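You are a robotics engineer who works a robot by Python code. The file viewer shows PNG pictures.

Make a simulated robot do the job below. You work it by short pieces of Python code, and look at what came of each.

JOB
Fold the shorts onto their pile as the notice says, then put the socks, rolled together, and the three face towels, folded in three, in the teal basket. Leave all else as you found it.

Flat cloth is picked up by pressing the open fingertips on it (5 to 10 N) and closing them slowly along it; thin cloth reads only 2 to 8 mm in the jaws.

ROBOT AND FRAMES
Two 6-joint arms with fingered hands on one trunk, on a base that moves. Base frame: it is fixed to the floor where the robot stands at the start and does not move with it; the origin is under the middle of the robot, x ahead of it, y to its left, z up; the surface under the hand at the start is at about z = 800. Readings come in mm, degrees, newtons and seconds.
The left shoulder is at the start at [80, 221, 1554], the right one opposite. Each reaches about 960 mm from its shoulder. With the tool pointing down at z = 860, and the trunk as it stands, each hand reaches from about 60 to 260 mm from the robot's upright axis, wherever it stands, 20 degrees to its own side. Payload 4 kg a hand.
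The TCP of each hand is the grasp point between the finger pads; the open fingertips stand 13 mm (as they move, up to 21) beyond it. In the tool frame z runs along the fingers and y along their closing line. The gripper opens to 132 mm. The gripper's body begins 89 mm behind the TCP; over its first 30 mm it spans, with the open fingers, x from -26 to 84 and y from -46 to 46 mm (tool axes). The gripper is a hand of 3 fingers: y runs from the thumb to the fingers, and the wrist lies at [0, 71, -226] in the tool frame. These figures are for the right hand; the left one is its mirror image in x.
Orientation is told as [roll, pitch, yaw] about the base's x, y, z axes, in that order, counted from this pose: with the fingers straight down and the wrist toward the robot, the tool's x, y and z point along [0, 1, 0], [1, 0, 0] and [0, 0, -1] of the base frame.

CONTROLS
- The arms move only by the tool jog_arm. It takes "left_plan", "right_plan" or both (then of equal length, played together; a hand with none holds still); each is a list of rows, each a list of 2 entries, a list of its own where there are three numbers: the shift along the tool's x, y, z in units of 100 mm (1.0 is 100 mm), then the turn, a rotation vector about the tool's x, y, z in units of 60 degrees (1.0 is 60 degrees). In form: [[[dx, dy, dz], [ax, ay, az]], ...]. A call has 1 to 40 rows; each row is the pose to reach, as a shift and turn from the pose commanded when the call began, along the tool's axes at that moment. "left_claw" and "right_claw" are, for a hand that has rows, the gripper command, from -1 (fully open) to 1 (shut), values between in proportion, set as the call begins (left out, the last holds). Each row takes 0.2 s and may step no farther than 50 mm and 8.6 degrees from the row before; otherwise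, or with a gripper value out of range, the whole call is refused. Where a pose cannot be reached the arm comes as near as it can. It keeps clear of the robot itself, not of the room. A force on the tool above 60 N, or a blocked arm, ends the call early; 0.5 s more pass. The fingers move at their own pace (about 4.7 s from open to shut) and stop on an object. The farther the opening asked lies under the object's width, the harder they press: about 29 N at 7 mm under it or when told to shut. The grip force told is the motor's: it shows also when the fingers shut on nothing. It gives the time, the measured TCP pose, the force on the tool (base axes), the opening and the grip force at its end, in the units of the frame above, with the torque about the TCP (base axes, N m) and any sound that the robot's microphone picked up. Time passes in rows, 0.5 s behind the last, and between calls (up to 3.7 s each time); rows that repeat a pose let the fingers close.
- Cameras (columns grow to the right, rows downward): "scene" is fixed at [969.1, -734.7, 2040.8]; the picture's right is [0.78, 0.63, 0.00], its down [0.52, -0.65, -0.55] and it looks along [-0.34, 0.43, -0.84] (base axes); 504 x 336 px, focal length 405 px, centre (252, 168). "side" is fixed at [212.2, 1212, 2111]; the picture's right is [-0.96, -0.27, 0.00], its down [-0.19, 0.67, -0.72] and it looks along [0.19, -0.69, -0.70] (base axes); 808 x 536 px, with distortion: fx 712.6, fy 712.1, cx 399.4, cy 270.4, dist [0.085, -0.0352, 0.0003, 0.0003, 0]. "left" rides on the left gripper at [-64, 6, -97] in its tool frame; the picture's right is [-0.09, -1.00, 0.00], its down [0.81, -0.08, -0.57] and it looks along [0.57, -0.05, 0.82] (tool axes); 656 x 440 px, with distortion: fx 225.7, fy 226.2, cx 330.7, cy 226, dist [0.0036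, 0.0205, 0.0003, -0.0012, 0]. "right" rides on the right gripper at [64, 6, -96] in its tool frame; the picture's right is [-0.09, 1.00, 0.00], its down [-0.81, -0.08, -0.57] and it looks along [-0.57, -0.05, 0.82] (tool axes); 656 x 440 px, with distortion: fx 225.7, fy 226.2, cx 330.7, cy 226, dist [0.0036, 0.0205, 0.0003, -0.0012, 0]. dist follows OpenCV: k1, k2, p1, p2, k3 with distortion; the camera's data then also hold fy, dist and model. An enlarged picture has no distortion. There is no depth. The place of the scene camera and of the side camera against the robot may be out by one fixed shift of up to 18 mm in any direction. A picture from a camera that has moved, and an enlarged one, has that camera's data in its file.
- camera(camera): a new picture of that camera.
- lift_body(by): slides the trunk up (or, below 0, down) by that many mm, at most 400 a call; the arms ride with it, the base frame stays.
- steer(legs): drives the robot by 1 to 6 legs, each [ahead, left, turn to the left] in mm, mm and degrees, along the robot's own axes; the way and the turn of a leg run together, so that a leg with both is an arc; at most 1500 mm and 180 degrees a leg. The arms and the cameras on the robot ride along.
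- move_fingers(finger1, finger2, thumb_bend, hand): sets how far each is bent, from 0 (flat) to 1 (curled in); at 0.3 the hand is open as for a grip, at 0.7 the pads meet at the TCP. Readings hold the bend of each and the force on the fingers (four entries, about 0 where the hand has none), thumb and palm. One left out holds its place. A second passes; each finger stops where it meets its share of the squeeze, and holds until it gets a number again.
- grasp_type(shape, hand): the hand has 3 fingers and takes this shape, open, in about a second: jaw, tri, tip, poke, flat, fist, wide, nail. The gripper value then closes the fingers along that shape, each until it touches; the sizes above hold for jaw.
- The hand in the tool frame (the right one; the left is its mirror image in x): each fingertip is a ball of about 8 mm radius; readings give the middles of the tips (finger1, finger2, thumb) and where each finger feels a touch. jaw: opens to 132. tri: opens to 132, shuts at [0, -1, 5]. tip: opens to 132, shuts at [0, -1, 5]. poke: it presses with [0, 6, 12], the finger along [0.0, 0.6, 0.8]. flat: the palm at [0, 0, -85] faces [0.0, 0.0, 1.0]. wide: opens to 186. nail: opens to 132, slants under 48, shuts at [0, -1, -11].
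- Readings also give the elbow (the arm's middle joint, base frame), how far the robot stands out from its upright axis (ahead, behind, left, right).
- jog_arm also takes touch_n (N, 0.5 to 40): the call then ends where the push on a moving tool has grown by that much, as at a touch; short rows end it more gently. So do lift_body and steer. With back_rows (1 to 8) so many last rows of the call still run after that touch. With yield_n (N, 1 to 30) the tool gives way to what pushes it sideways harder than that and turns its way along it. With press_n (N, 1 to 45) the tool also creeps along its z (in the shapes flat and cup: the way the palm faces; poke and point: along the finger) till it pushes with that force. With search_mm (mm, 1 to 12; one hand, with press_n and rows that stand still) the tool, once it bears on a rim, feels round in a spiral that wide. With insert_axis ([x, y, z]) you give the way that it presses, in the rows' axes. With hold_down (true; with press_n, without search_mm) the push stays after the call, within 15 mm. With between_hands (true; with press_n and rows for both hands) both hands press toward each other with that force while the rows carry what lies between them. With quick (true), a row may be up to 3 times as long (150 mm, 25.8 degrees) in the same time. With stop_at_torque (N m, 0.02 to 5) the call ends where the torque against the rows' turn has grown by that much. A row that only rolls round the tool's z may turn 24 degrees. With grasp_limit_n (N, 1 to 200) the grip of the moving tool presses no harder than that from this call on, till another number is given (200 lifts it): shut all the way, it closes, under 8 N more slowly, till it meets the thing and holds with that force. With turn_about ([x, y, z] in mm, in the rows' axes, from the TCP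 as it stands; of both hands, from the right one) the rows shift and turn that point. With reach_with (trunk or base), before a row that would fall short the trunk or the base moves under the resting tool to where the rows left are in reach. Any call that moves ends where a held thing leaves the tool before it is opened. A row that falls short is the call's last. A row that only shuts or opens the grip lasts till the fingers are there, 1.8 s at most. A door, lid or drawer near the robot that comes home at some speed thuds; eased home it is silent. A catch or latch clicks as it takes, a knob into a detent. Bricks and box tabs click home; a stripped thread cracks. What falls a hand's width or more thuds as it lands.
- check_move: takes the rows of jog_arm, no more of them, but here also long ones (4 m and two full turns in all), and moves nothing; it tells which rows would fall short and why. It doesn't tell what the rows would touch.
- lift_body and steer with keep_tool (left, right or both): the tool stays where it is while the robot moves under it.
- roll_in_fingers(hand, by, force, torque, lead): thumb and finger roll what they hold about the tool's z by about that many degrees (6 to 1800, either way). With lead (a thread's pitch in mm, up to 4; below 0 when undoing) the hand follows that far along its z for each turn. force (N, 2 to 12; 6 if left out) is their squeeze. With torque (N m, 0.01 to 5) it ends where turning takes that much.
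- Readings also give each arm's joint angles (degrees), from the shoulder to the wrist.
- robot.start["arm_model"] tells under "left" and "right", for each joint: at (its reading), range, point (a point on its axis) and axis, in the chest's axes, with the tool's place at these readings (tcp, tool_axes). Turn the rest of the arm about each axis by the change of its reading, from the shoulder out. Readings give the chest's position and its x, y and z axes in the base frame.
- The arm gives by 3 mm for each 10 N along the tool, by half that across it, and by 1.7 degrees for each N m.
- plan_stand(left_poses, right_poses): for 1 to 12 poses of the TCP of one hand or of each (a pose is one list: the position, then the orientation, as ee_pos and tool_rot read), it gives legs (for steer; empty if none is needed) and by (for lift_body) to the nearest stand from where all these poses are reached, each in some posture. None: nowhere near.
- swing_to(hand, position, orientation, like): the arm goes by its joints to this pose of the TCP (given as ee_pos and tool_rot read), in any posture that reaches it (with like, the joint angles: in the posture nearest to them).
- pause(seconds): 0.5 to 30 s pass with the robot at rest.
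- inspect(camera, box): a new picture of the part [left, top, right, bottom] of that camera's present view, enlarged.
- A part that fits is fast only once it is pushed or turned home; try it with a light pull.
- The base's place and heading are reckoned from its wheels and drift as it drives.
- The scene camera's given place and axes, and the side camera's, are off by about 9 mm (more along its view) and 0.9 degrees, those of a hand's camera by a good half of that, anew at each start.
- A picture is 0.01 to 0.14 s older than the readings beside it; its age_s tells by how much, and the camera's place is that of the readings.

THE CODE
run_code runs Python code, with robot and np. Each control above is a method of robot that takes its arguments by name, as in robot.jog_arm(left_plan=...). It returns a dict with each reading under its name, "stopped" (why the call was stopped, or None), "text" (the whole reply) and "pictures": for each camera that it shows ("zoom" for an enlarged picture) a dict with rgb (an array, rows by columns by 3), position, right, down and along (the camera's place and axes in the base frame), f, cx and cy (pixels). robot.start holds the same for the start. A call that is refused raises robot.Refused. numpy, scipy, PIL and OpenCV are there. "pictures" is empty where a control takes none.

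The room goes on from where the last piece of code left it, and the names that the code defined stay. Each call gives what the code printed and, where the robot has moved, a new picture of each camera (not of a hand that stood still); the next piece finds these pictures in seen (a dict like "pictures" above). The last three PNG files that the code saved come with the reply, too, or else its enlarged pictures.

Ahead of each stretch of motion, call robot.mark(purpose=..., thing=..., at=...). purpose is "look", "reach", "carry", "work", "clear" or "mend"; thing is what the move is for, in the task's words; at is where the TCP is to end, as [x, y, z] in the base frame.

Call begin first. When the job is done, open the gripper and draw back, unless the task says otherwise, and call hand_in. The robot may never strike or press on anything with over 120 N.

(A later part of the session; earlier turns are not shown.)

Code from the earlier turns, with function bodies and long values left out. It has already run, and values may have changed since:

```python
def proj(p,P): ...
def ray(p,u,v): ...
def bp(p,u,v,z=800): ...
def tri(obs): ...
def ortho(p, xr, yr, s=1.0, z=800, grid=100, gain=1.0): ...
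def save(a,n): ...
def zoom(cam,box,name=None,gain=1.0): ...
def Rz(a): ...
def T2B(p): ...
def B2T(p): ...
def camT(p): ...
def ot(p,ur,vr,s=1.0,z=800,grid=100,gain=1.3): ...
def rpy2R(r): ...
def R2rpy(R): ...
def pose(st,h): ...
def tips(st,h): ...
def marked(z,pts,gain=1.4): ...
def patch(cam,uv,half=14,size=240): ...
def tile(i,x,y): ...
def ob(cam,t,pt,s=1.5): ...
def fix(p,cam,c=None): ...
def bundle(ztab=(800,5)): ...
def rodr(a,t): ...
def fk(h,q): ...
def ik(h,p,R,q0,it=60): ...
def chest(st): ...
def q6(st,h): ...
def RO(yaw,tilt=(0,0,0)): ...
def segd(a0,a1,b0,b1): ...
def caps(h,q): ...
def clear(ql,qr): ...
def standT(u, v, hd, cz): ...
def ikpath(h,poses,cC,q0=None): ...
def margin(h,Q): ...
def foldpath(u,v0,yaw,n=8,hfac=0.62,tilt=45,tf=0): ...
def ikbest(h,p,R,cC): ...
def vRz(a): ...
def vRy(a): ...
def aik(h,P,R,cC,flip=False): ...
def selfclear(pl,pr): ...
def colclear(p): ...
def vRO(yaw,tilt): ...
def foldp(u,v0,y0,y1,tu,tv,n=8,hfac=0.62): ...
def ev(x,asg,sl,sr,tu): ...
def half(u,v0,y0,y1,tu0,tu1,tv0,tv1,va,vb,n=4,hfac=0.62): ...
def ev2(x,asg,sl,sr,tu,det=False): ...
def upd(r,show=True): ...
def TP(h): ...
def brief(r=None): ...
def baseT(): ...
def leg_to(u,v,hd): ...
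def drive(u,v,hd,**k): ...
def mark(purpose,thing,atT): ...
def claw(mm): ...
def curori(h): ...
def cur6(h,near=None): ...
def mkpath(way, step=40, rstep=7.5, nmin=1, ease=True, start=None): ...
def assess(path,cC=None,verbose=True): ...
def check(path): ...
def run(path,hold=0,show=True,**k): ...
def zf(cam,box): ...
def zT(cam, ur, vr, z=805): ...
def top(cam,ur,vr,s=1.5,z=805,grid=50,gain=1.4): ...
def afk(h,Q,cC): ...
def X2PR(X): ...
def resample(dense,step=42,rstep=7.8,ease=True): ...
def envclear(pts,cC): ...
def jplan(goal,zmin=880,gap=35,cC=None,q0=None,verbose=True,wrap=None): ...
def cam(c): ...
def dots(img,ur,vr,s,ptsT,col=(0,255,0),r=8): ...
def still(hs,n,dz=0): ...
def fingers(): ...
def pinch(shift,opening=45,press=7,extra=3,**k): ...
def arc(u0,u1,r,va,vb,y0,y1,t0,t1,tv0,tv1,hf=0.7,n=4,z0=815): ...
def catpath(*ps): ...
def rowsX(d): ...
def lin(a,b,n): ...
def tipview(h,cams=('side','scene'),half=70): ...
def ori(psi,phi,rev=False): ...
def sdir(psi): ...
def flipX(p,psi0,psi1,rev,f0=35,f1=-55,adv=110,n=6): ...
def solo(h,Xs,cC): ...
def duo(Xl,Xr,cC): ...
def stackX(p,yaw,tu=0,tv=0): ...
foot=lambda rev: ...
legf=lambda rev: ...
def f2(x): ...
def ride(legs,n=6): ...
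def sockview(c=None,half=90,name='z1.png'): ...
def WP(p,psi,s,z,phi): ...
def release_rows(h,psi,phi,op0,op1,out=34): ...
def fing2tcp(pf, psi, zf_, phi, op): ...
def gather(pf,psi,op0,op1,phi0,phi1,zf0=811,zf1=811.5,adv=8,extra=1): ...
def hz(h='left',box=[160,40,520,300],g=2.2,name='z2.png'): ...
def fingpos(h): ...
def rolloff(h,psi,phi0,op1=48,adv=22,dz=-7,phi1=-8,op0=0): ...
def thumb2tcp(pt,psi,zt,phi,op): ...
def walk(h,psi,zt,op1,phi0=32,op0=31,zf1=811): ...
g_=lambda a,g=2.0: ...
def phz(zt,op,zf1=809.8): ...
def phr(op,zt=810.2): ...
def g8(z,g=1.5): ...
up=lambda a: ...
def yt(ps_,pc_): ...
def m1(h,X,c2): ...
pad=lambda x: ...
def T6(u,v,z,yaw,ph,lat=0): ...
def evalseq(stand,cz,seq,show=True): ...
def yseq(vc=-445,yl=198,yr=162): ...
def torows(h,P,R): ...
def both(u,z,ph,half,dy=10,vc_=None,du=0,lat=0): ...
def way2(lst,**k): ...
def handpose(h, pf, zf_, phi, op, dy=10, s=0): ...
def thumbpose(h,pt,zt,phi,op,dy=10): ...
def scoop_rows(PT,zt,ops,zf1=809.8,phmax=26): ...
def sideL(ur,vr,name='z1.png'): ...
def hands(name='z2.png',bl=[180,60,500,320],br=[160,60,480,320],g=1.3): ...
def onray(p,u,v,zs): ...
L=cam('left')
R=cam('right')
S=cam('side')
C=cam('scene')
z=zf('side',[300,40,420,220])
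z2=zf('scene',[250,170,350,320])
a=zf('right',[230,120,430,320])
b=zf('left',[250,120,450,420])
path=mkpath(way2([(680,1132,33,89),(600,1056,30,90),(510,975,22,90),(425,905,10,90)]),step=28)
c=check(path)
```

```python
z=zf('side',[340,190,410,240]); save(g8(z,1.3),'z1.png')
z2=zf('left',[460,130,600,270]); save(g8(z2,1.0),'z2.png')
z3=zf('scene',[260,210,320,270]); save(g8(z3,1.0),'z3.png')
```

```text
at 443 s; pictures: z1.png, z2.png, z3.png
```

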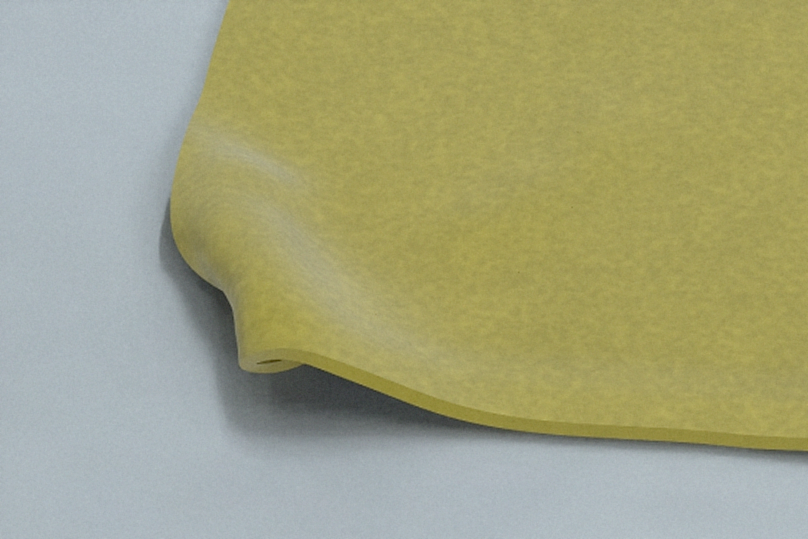

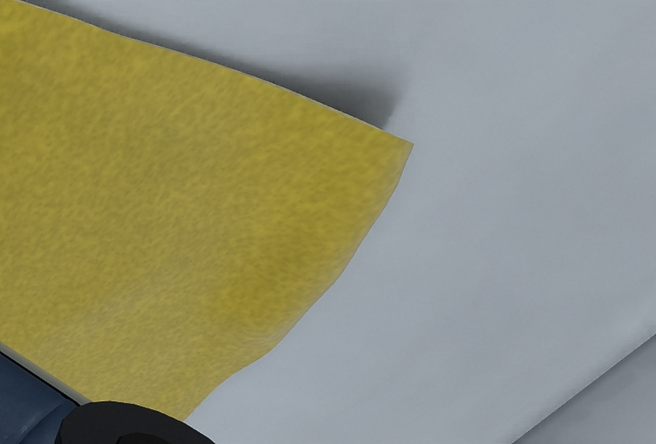

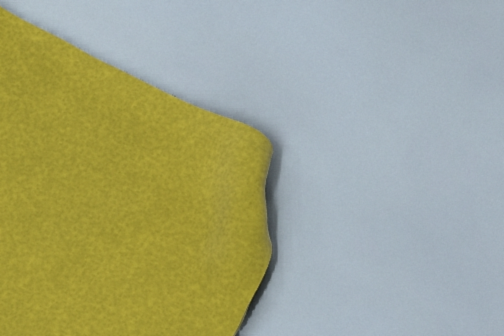

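```python
mark('mend','yellow face towel',[355,-452,905])
r=upd(robot.steer(legs=[[-70,0,0]]))
save(top('side',(270,700),(-680,-240),s=2.0),'z1.png')
save(top('scene',(270,700),(-680,-240),s=2.0),'z2.png')
```

```text
t=444.7 stopped=None
  left T=[ 357.8 -363.8  904.2] rpy=[   2.   10. -170.] F=[-0.5 -0.7 -0.7] open=2.1 gf=29.4 q=[ -48.  -28.  134.  -41.  -76. -122.]
  right T=[ 356.8 -543.6  905.2] rpy=[ -1.  10. 170.] F=[-0.4  0.3 -0.3] open=2.6 gf=28.6 q=[ -48.  -29.  134.  -42.  -77. -121.]
  base T=[  40. -453.] hd=1.0 cz=1409
at 445 s; pictures: scene, right, left, side, z1.png, z2.png
```

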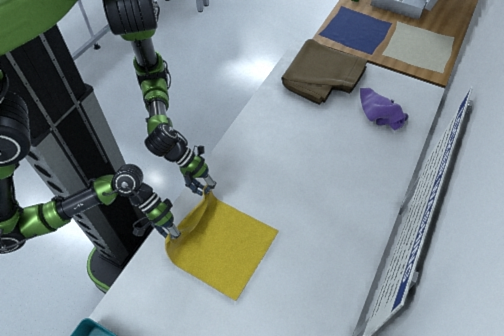

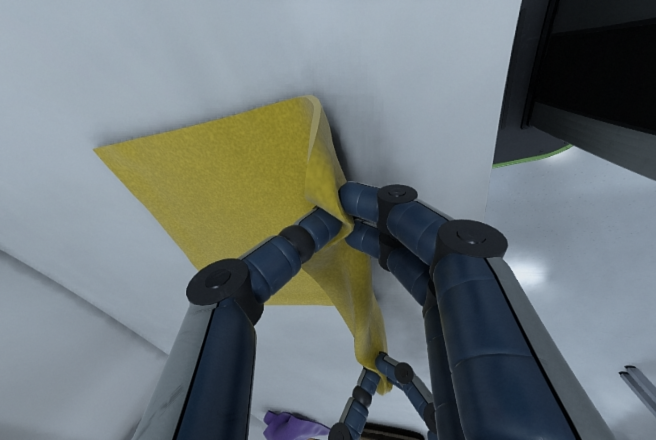

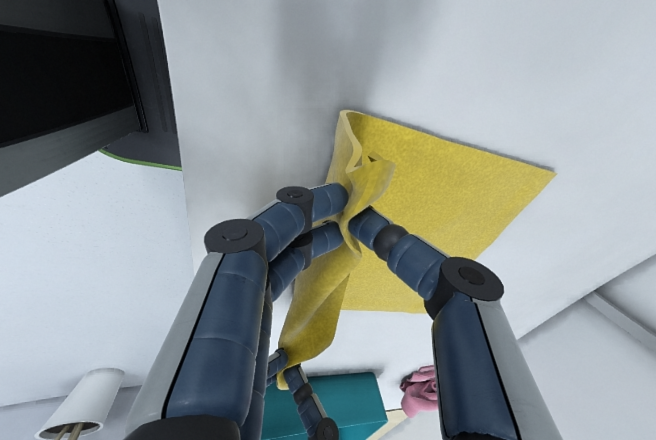

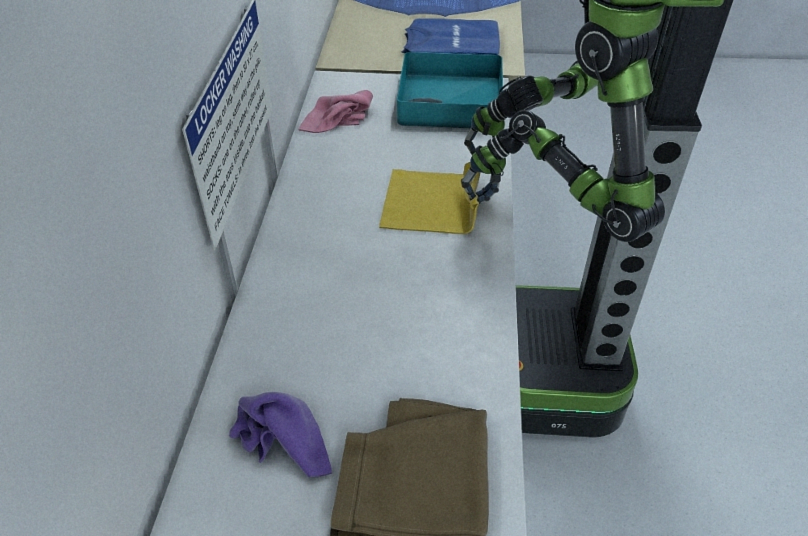

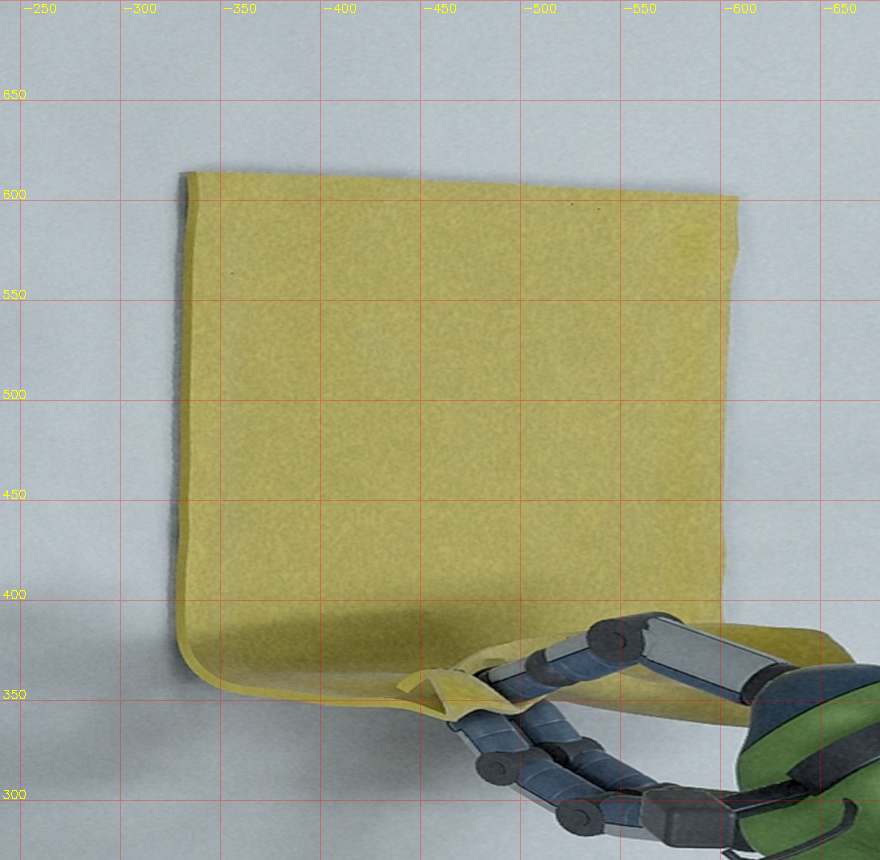

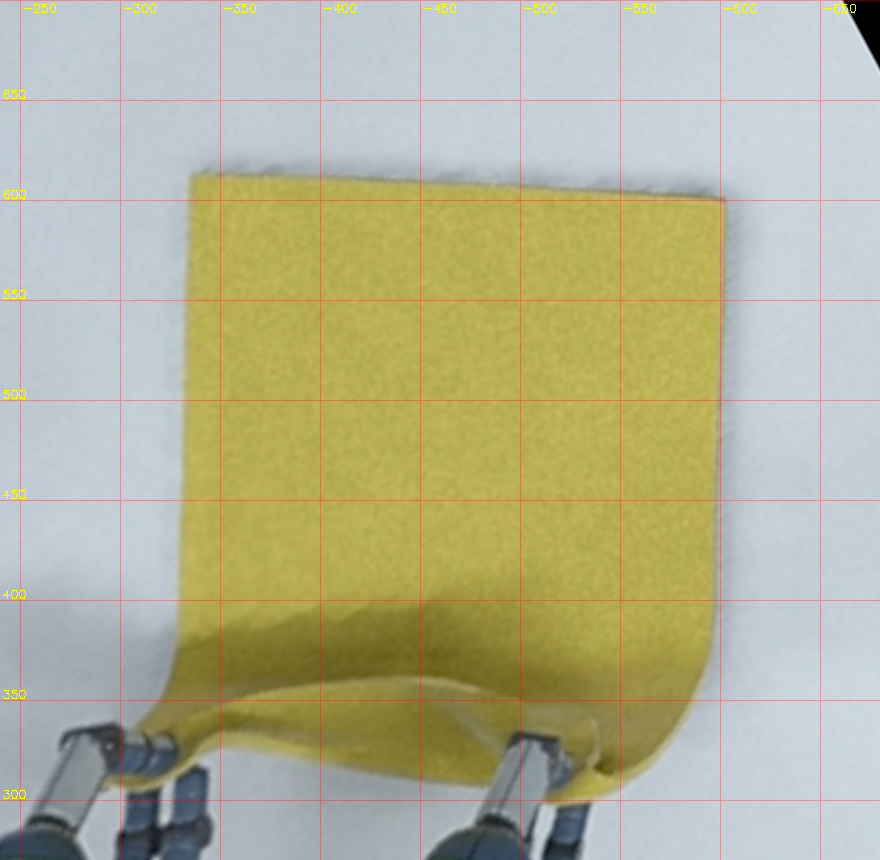

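```python
mark('work','yellow face towel',[445,-456,832])
vc=-456
w=way2([(385,903,-6,90),(418,880,-24,90),(440,850,-37,90),(446,833,-42,90)],du=6)
evalseq((40,-453,1),1409,[(str(i),w['left'][i],w['right'][i]) for i in range(4)])
path=mkpath(w,step=22,rstep=6)
c=check(path)
if 'every row' in c['text']:
    r=run(path,hold=3)
    save(top('side',(300,660),(-660,-280),s=2.3),'z1.png')
    a,b=hands(bl=[100,20,560,330],br=[100,20,560,330],g=1.0)
    z=zf('side',[370,170,500,250]); save(g8(z,1.3),'z3.png')
```

```text
0        L  20(J3) R  17(J3) gap  36 col  86 env  85 [ -34.  -15.  127.  -23.  -87. -142.] [ -32.  -18.  130.  -24.  -87. -141.]
1        L  17(J5) R  17(J5) gap  36 col 100 env  62 [ -25.   -1.  111.  -12.  -98. -151.] [ -23.   -4.  114.  -12.  -98. -151.]
2        L  15(J5) R  14(J5) gap  36 col 124 env  32 [ -21.    8.   92.   -7. -100. -154.] [ -19.    5.   96.   -7. -101. -154.]
3        L  15(J5) R  14(J5) gap  36 col 135 env  15 [ -20.   12.   84.   -5. -100. -154.] [ -17.    9.   88.   -6. -101. -155.]
every row is in reach
left fingertips at the last pose, as now bent (base frame): [[498.0, -272.0, 834.0], [507.0, -294.0, 832.0], [514.0, -278.0, 824.0]]
right fingertips at the last pose, as now bent (base frame): [[519.0, -473.0, 838.0], [515.0, -449.0, 836.0], [530.0, -461.0, 828.0]]
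t=447.4 stopped=None
  left T=[ 451.9 -366.   833.3] rpy=[  -9.  -41. -167.] F=[ 0.4 -0.6  2.7] open=2.1 gf=29.1 q=[ -20.   12.   85.   -5. -100. -154.]
  right T=[ 440.  -545.8  833.4] rpy=[  9. -41. 166.] F=[0.4 2.5 2.8] open=2.6 gf=29.2 q=[ -18.    8.   89.   -6. -101. -155.]
  base T=[  40. -453.] hd=1.0 cz=1409
  left joints allow a turn about the tool's z of: [20.0, -40.0] | right joints allow a turn about the tool's z of: [40.0, -20.0]
at 447 s; pictures: scene, right, left, side, z1.png, z2.png, z3.png
```

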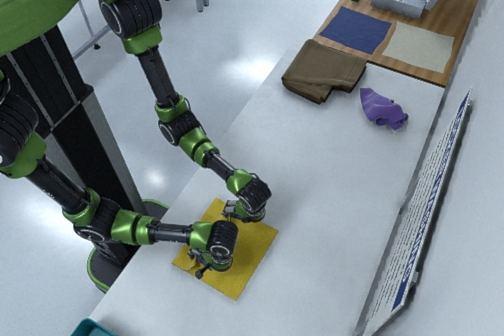

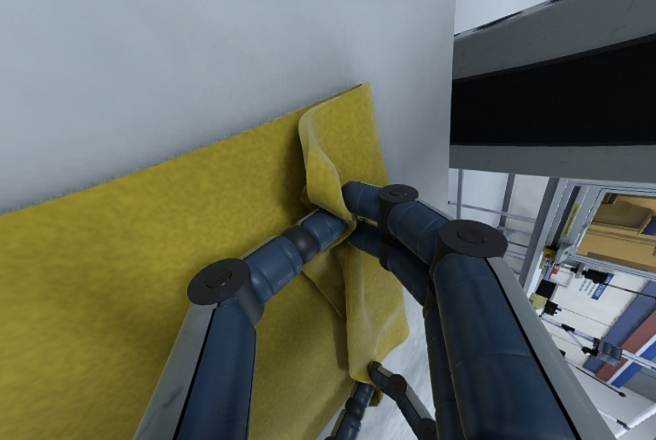

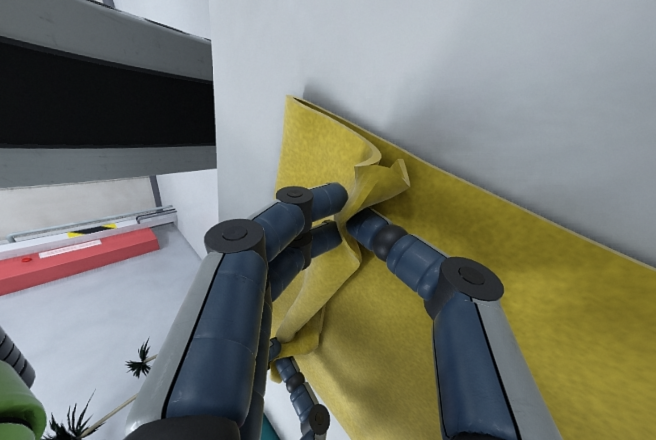

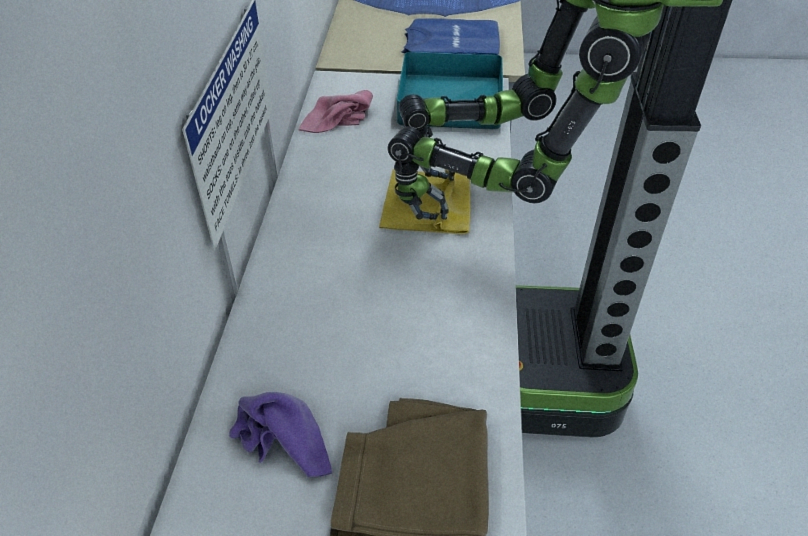

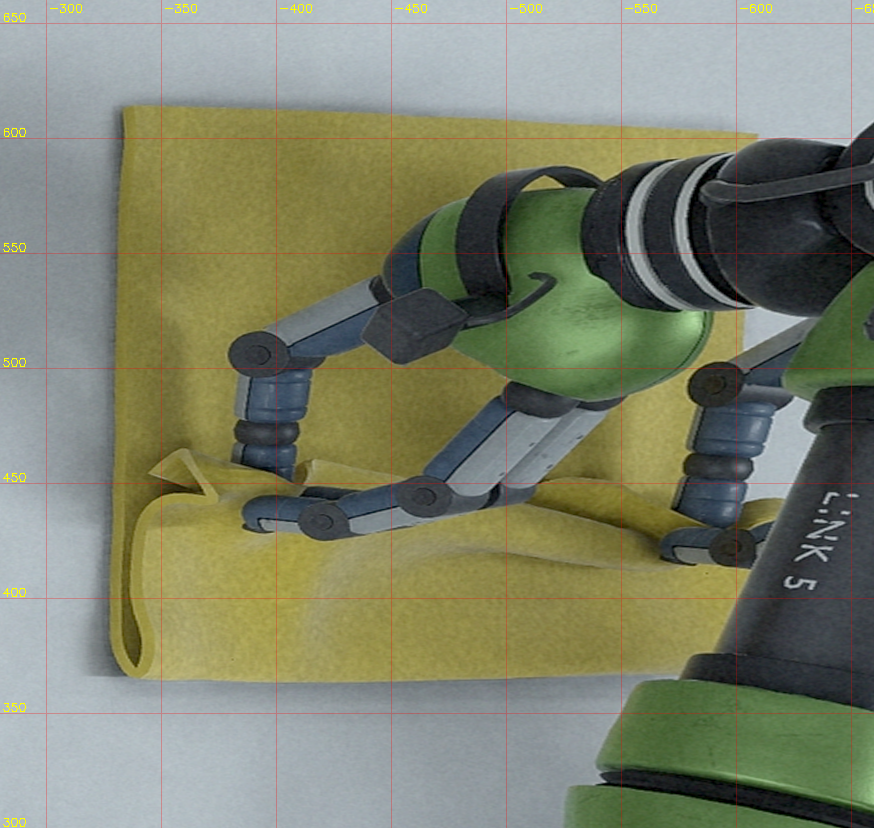

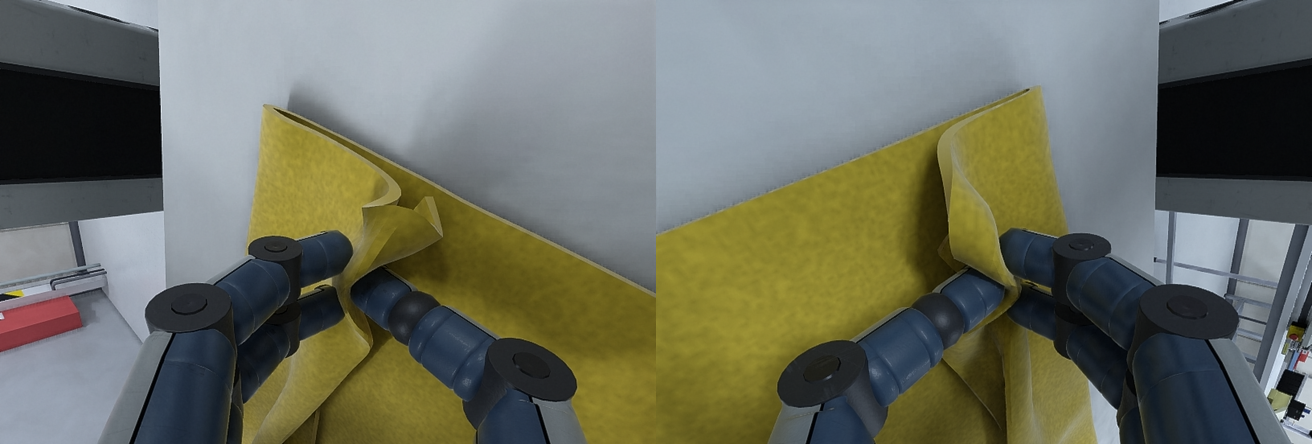

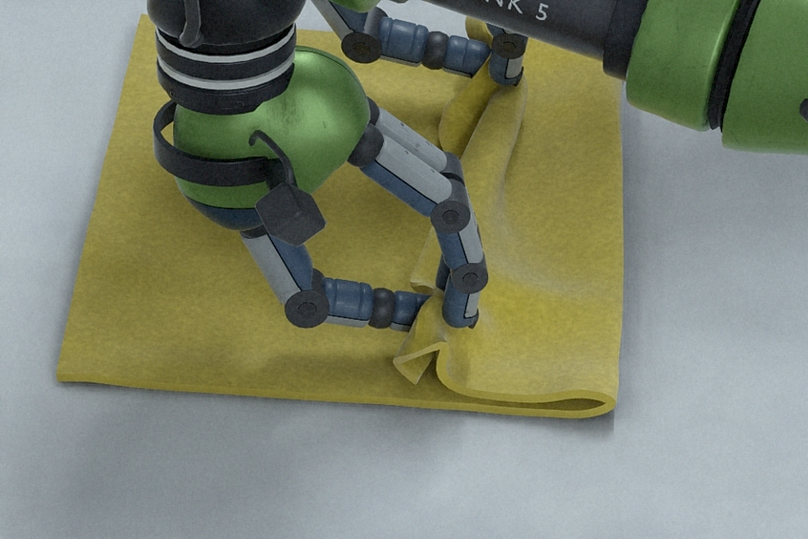

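```python
a=zf('right',[250,180,430,440]); b=zf('left',[230,180,410,440])
save(np.hstack([g8(b,1.5),g8(a,1.5)]),'z1.png')
z=zf('scene',[170,190,290,300]); save(g8(z,1.3),'z2.png')
z=zf('side',[415,165,475,235]); save(g8(z,1.3),'z3.png')
```

```text
at 447 s; pictures: z1.png, z2.png, z3.png
```

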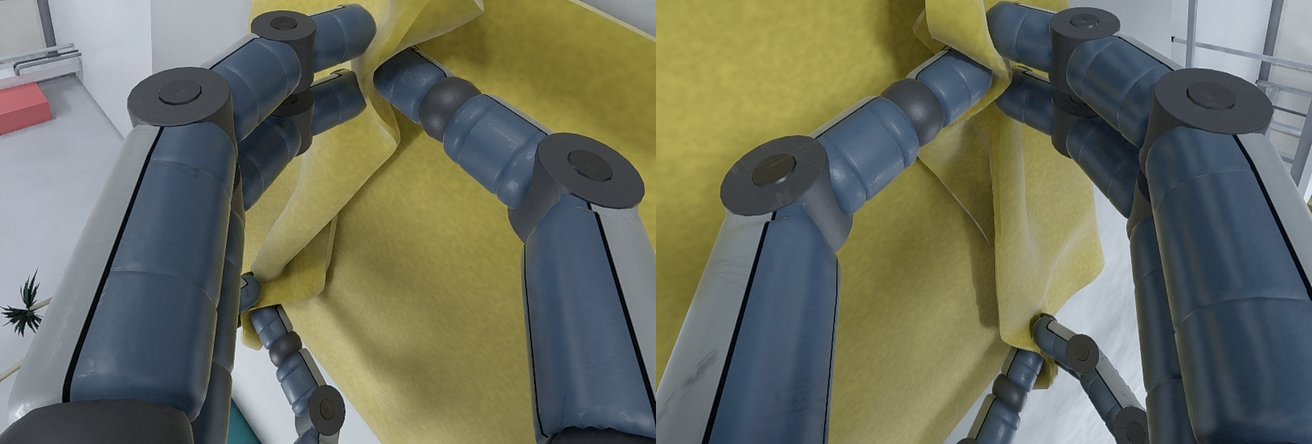

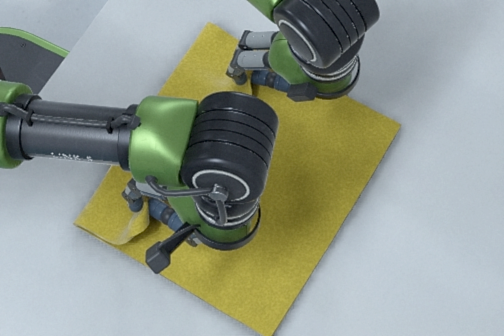

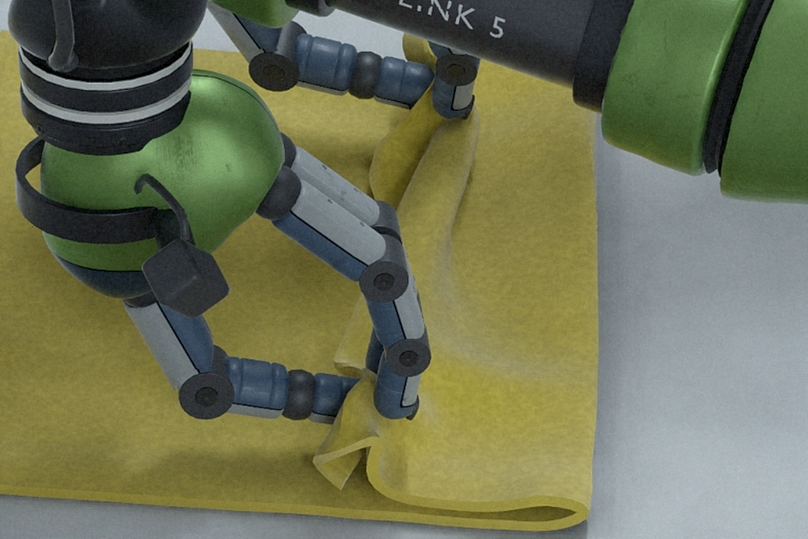

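```python
mark('mend','yellow face towel',[485,-456,880])
w=way2([(452,866,-18,91),(486,882,14,93)],du=6)
path=mkpath(w,step=22,rstep=7)
c=check(path)
if 'every row' in c['text']:
    r=run(path,hold=2)
    a,b=hands(bl=[130,60,560,440],br=[100,60,530,440],g=1.0)
    z=zf('side',[380,150,490,240]); save(g8(z,1.3),'z3.png')
    z=zf('scene',[170,190,290,300]); save(g8(z,1.3),'z1.png')
```

```text
every row is in reach
left fingertips at the last pose, as now bent (base frame): [[539.0, -262.0, 875.0], [548.0, -284.0, 877.0], [558.0, -267.0, 882.0]]
right fingertips at the last pose, as now bent (base frame): [[559.0, -469.0, 874.0], [557.0, -445.0, 874.0], [571.0, -457.0, 881.0]]
t=449.9 stopped=None
  left T=[ 491.9 -363.7  882.2] rpy=[   2.   14. -170.] F=[-1.4 -2.  -0.6] open=2.3 gf=28.5 q=[ -31.  -13.  118.  -34.  -62. -134.]
  right T=[ 480.  -548.9  881.9] rpy=[ -3.  14. 170.] F=[-0.7  2.1 -0.3] open=2.6 gf=28.9 q=[ -29.  -17.  120.  -34.  -62. -134.]
  base T=[  40. -453.] hd=1.0 cz=1409
  left joints allow a turn about the tool's z of: [20.0, -80.0] | right joints allow a turn about the tool's z of: [80.0, -20.0]
at 450 s; pictures: scene, right, left, side, z2.png, z3.png, z1.png
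```

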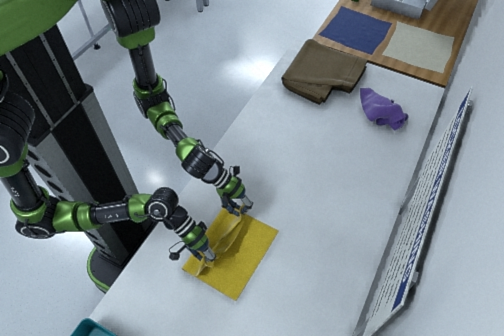

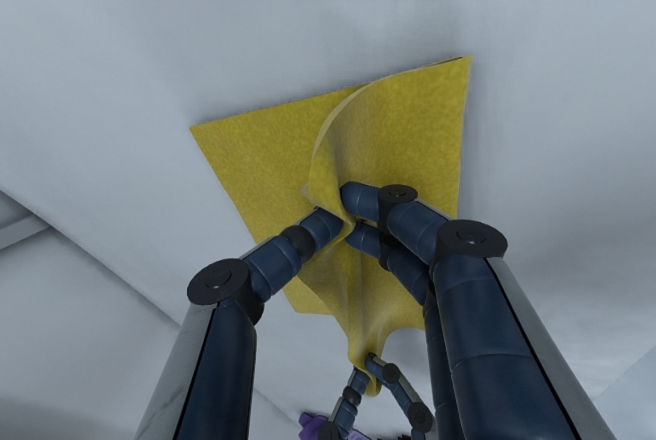

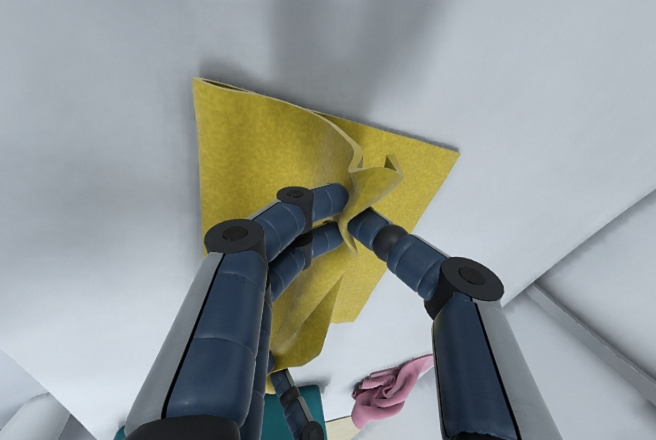

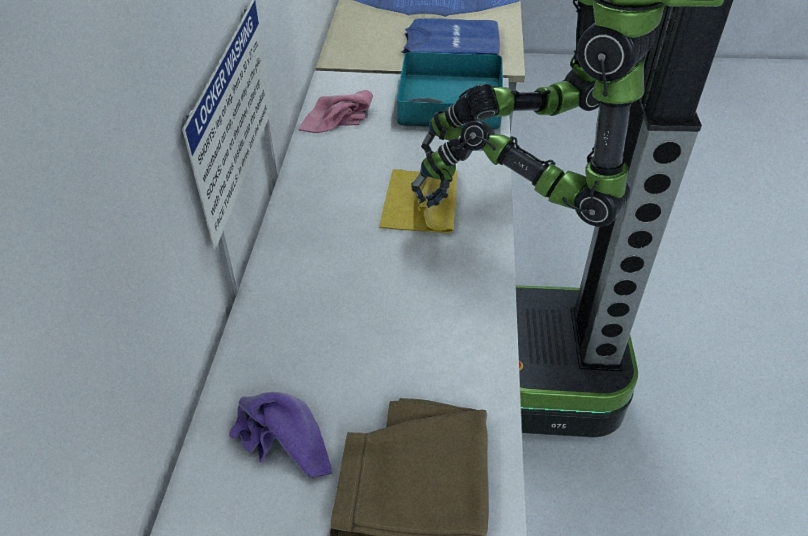

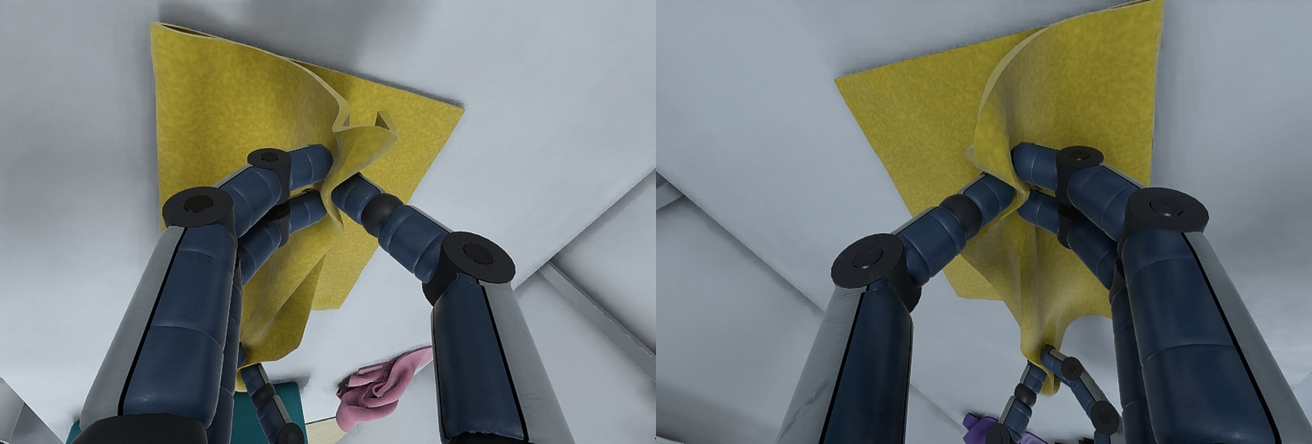

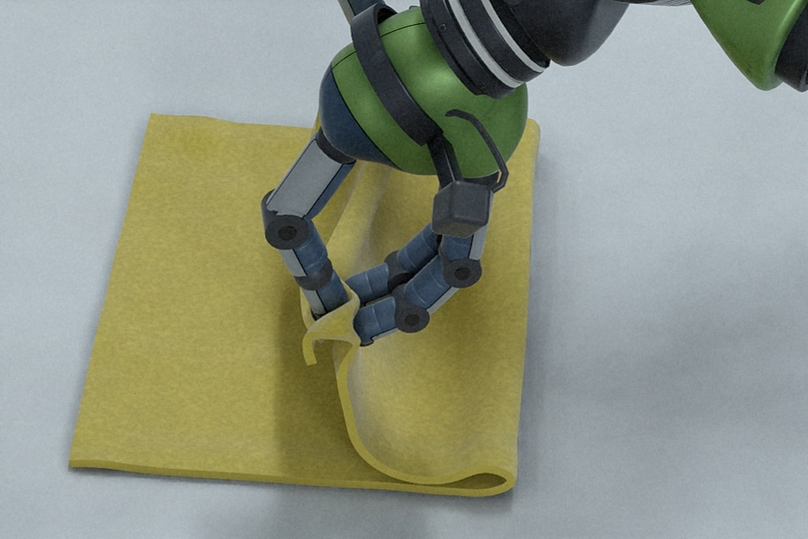

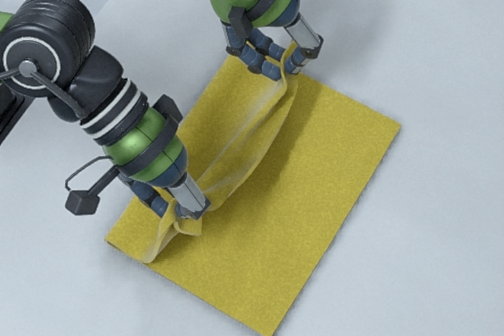

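```python
mark('work','yellow face towel',[444,-456,828])
w=way2([(455,915,12,92),(415,931,10,92),(378,910,8,92),(410,888,14,92),(438,862,22,92),(447,843,22,92),(444,828,14,92)],du=6)
evalseq((40,-453,1),1409,[(str(i),w['left'][i],w['right'][i]) for i in range(7)])
path=mkpath(w,step=24,rstep=7)
c=check(path)
if 'every row' in c['text']:
    r=run(path,hold=2)
    a,b=hands(bl=[130,60,560,440],br=[100,60,530,440],g=1.0)
    z=zf('side',[380,150,490,240]); save(g8(z,1.3),'z3.png')
    z=zf('scene',[170,190,290,300]); save(g8(z,1.3),'z1.png')
```

```text
0        L  21(J3) R  19(J3) gap  40 col  85 env  97 [ -33.  -15.  126.  -33.  -69. -137.] [ -32.  -19.  128.  -34.  -69. -136.]
1        L  15(J3) R  13(J3) gap  40 col  90 env 113 [ -37.  -19.  132.  -34.  -75. -136.] [ -37.  -22.  134.  -35.  -75. -134.]
2        L  15(J3) R  13(J3) gap  40 col  97 env  92 [ -42.  -24.  132.  -36.  -76. -130.] [ -42.  -27.  134.  -37.  -76. -128.]
3        L  21(J3) R  19(J3) gap  40 col  95 env  70 [ -40.  -23.  126.  -40.  -66. -126.] [ -40.  -27.  128.  -42.  -66. -123.]
4        L  28(J3) R  26(J3) gap  40 col  95 env  44 [ -40.  -23.  119.  -51.  -56. -115.] [ -40.  -27.  121.  -52.  -56. -113.]
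5        L  32(J3) R  30(J3) gap  40 col  92 env  25 [ -39.  -22.  115.  -51.  -53. -114.] [ -38.  -25.  117.  -53.  -53. -111.]
6        L  34(J3) R  31(J3) gap  40 col  88 env  10 [ -35.  -19.  113.  -41.  -56. -123.] [ -34.  -23.  116.  -42.  -56. -121.]
every row is in reach
left fingertips at the last pose, as now bent (base frame): [[498.0, -269.0, 822.0], [507.0, -291.0, 824.0], [517.0, -275.0, 828.0]]
right fingertips at the last pose, as now bent (base frame): [[518.0, -475.0, 821.0], [516.0, -451.0, 821.0], [531.0, -463.0, 827.0]]
t=453.0 stopped=None
  left T=[ 449.3 -362.9  828.1] rpy=[   2.   14. -170.] F=[-0.1 -1.7 -0.1] open=2.3 gf=29.2 q=[ -36.  -20.  114.  -41.  -56. -123.]
  right T=[ 437.8 -548.   828.7] rpy=[ -3.  14. 170.] F=[0.4 2.6 2.8] open=2.6 gf=28.9 q=[ -34.  -22.  116.  -42.  -56. -122.]
  base T=[  40. -453.] hd=1.0 cz=1410
  left joints allow a turn about the tool's z of: [30.0, -90.0] | right joints allow a turn about the tool's z of: [90.0, -30.0]
at 453 s; pictures: scene, right, left, side, z2.png, z3.png, z1.png
```

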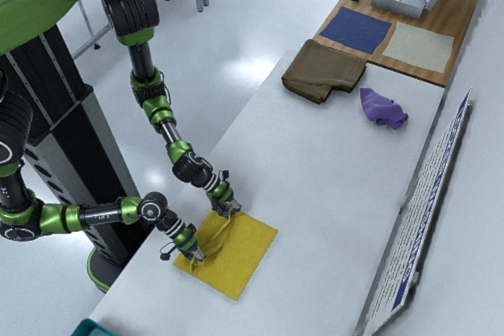

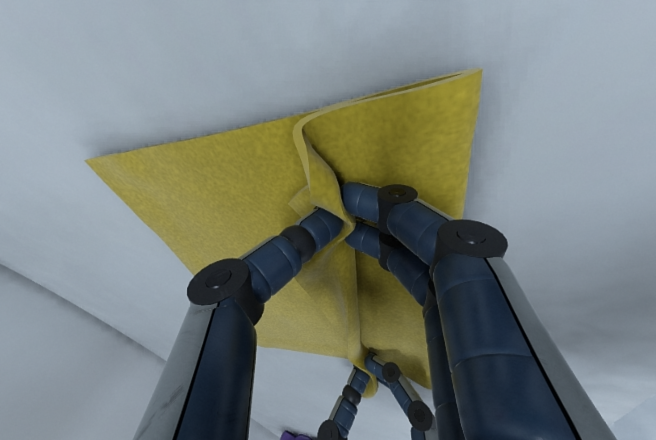

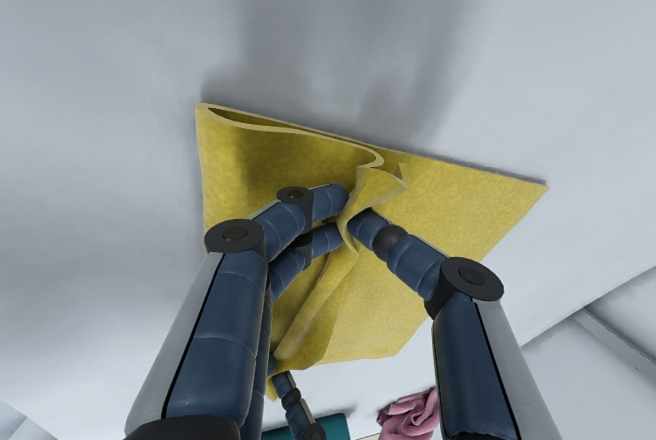

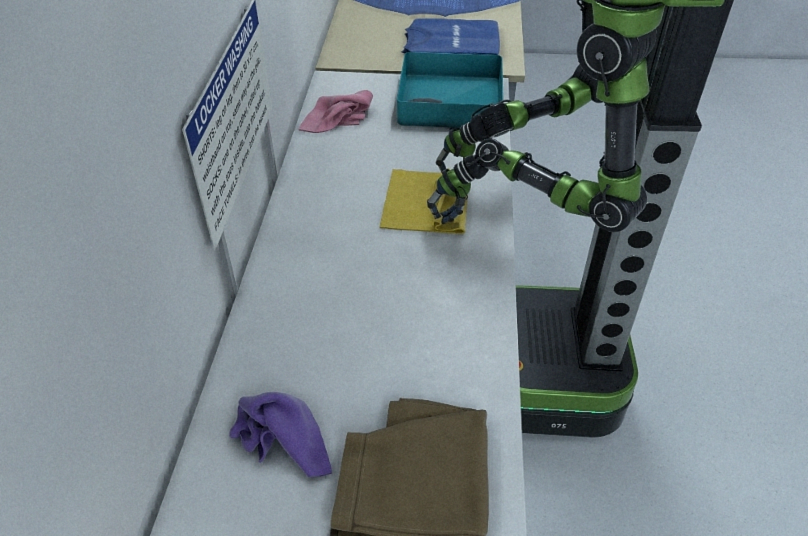

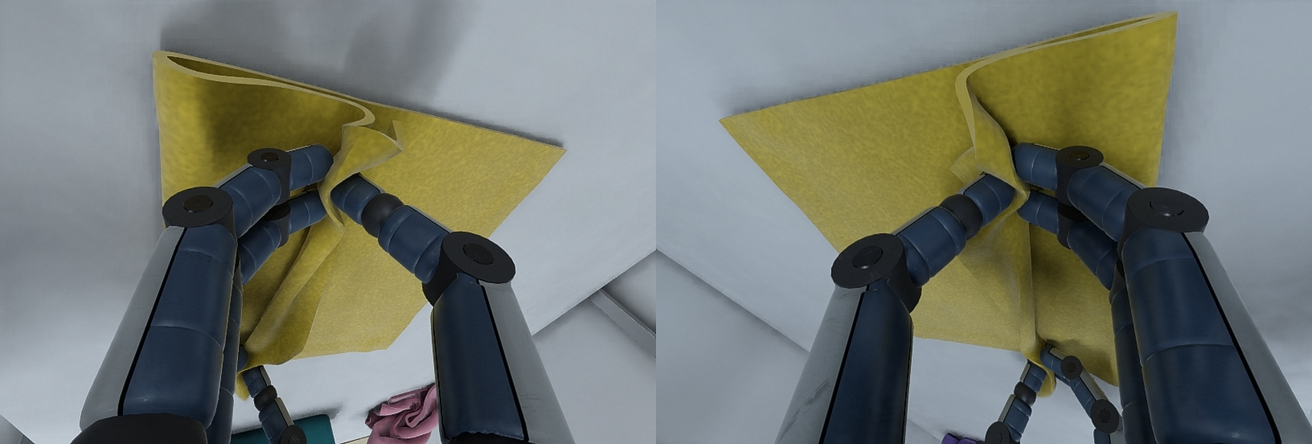

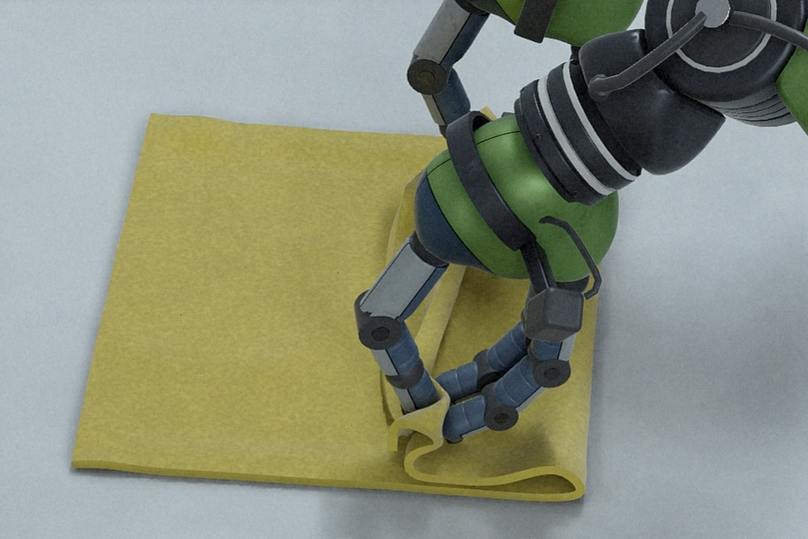

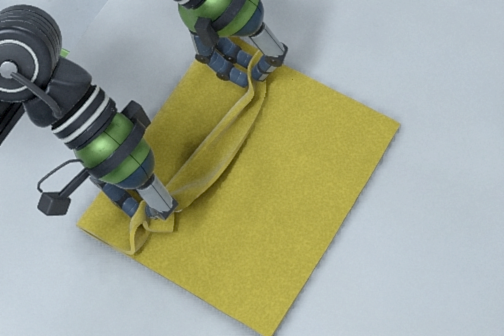

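```python
HS=['left','right']
PF={h:fingpos(h) for h in HS}; print(PF)
```

```text
{'left': array([ 446.1, -362.8,  823.5]), 'right': array([ 428.5, -546. ,  821.8])}
at 453 s; pictures: none, as the robot has not moved
```

```python
mark('clear','yellow face towel',[400,-460,890])
ops=[3,9,14,20,25,31,36,40]; phs=np.linspace(13,2,8)
X={h:np.array([handpose(h,PF[h][:2],PF[h][2]+0.25*i,p,o) for i,(o,p) in enumerate(zip(ops,phs))]) for h in HS}
r=run(rowsX(X),show=False,left_claw=claw(40),right_claw=claw(40))
vc=-461
w=way2([(456,862,3,92),(405,892,8,91)],du=3)
r=run(mkpath(w,step=28),hold=1,left_claw=claw(46),right_claw=claw(46))
save(top('side',(300,660),(-660,-280),s=2.3),'z1.png')
save(top('scene',(300,660),(-660,-280),s=2.3),'z2.png')
z=zf('side',[380,160,490,240]); save(g8(z,1.3),'z3.png')
```

```text
t=456.8 stopped=None
  left T=[ 407.9 -370.   891.9] rpy=[   2.    8. -170.] F=[-0.5 -0.3 -0.5] open=46.5 gf=0.1 q=[ -39.  -20.  127.  -34.  -73. -131.]
  right T=[ 402.2 -551.6  892.6] rpy=[ -1.   8. 170.] F=[-0.5  0.3 -0.2] open=46.0 gf=0.0 q=[ -36.  -24.  129.  -34.  -72. -132.]
  base T=[  40. -453.] hd=1.0 cz=1409
  left joints allow a turn about the tool's z of: [30.0, -60.0] | right joints allow a turn about the tool's z of: [60.0, -30.0]
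at 457 s; pictures: scene, right, left, side, z1.png, z2.png, z3.png
```

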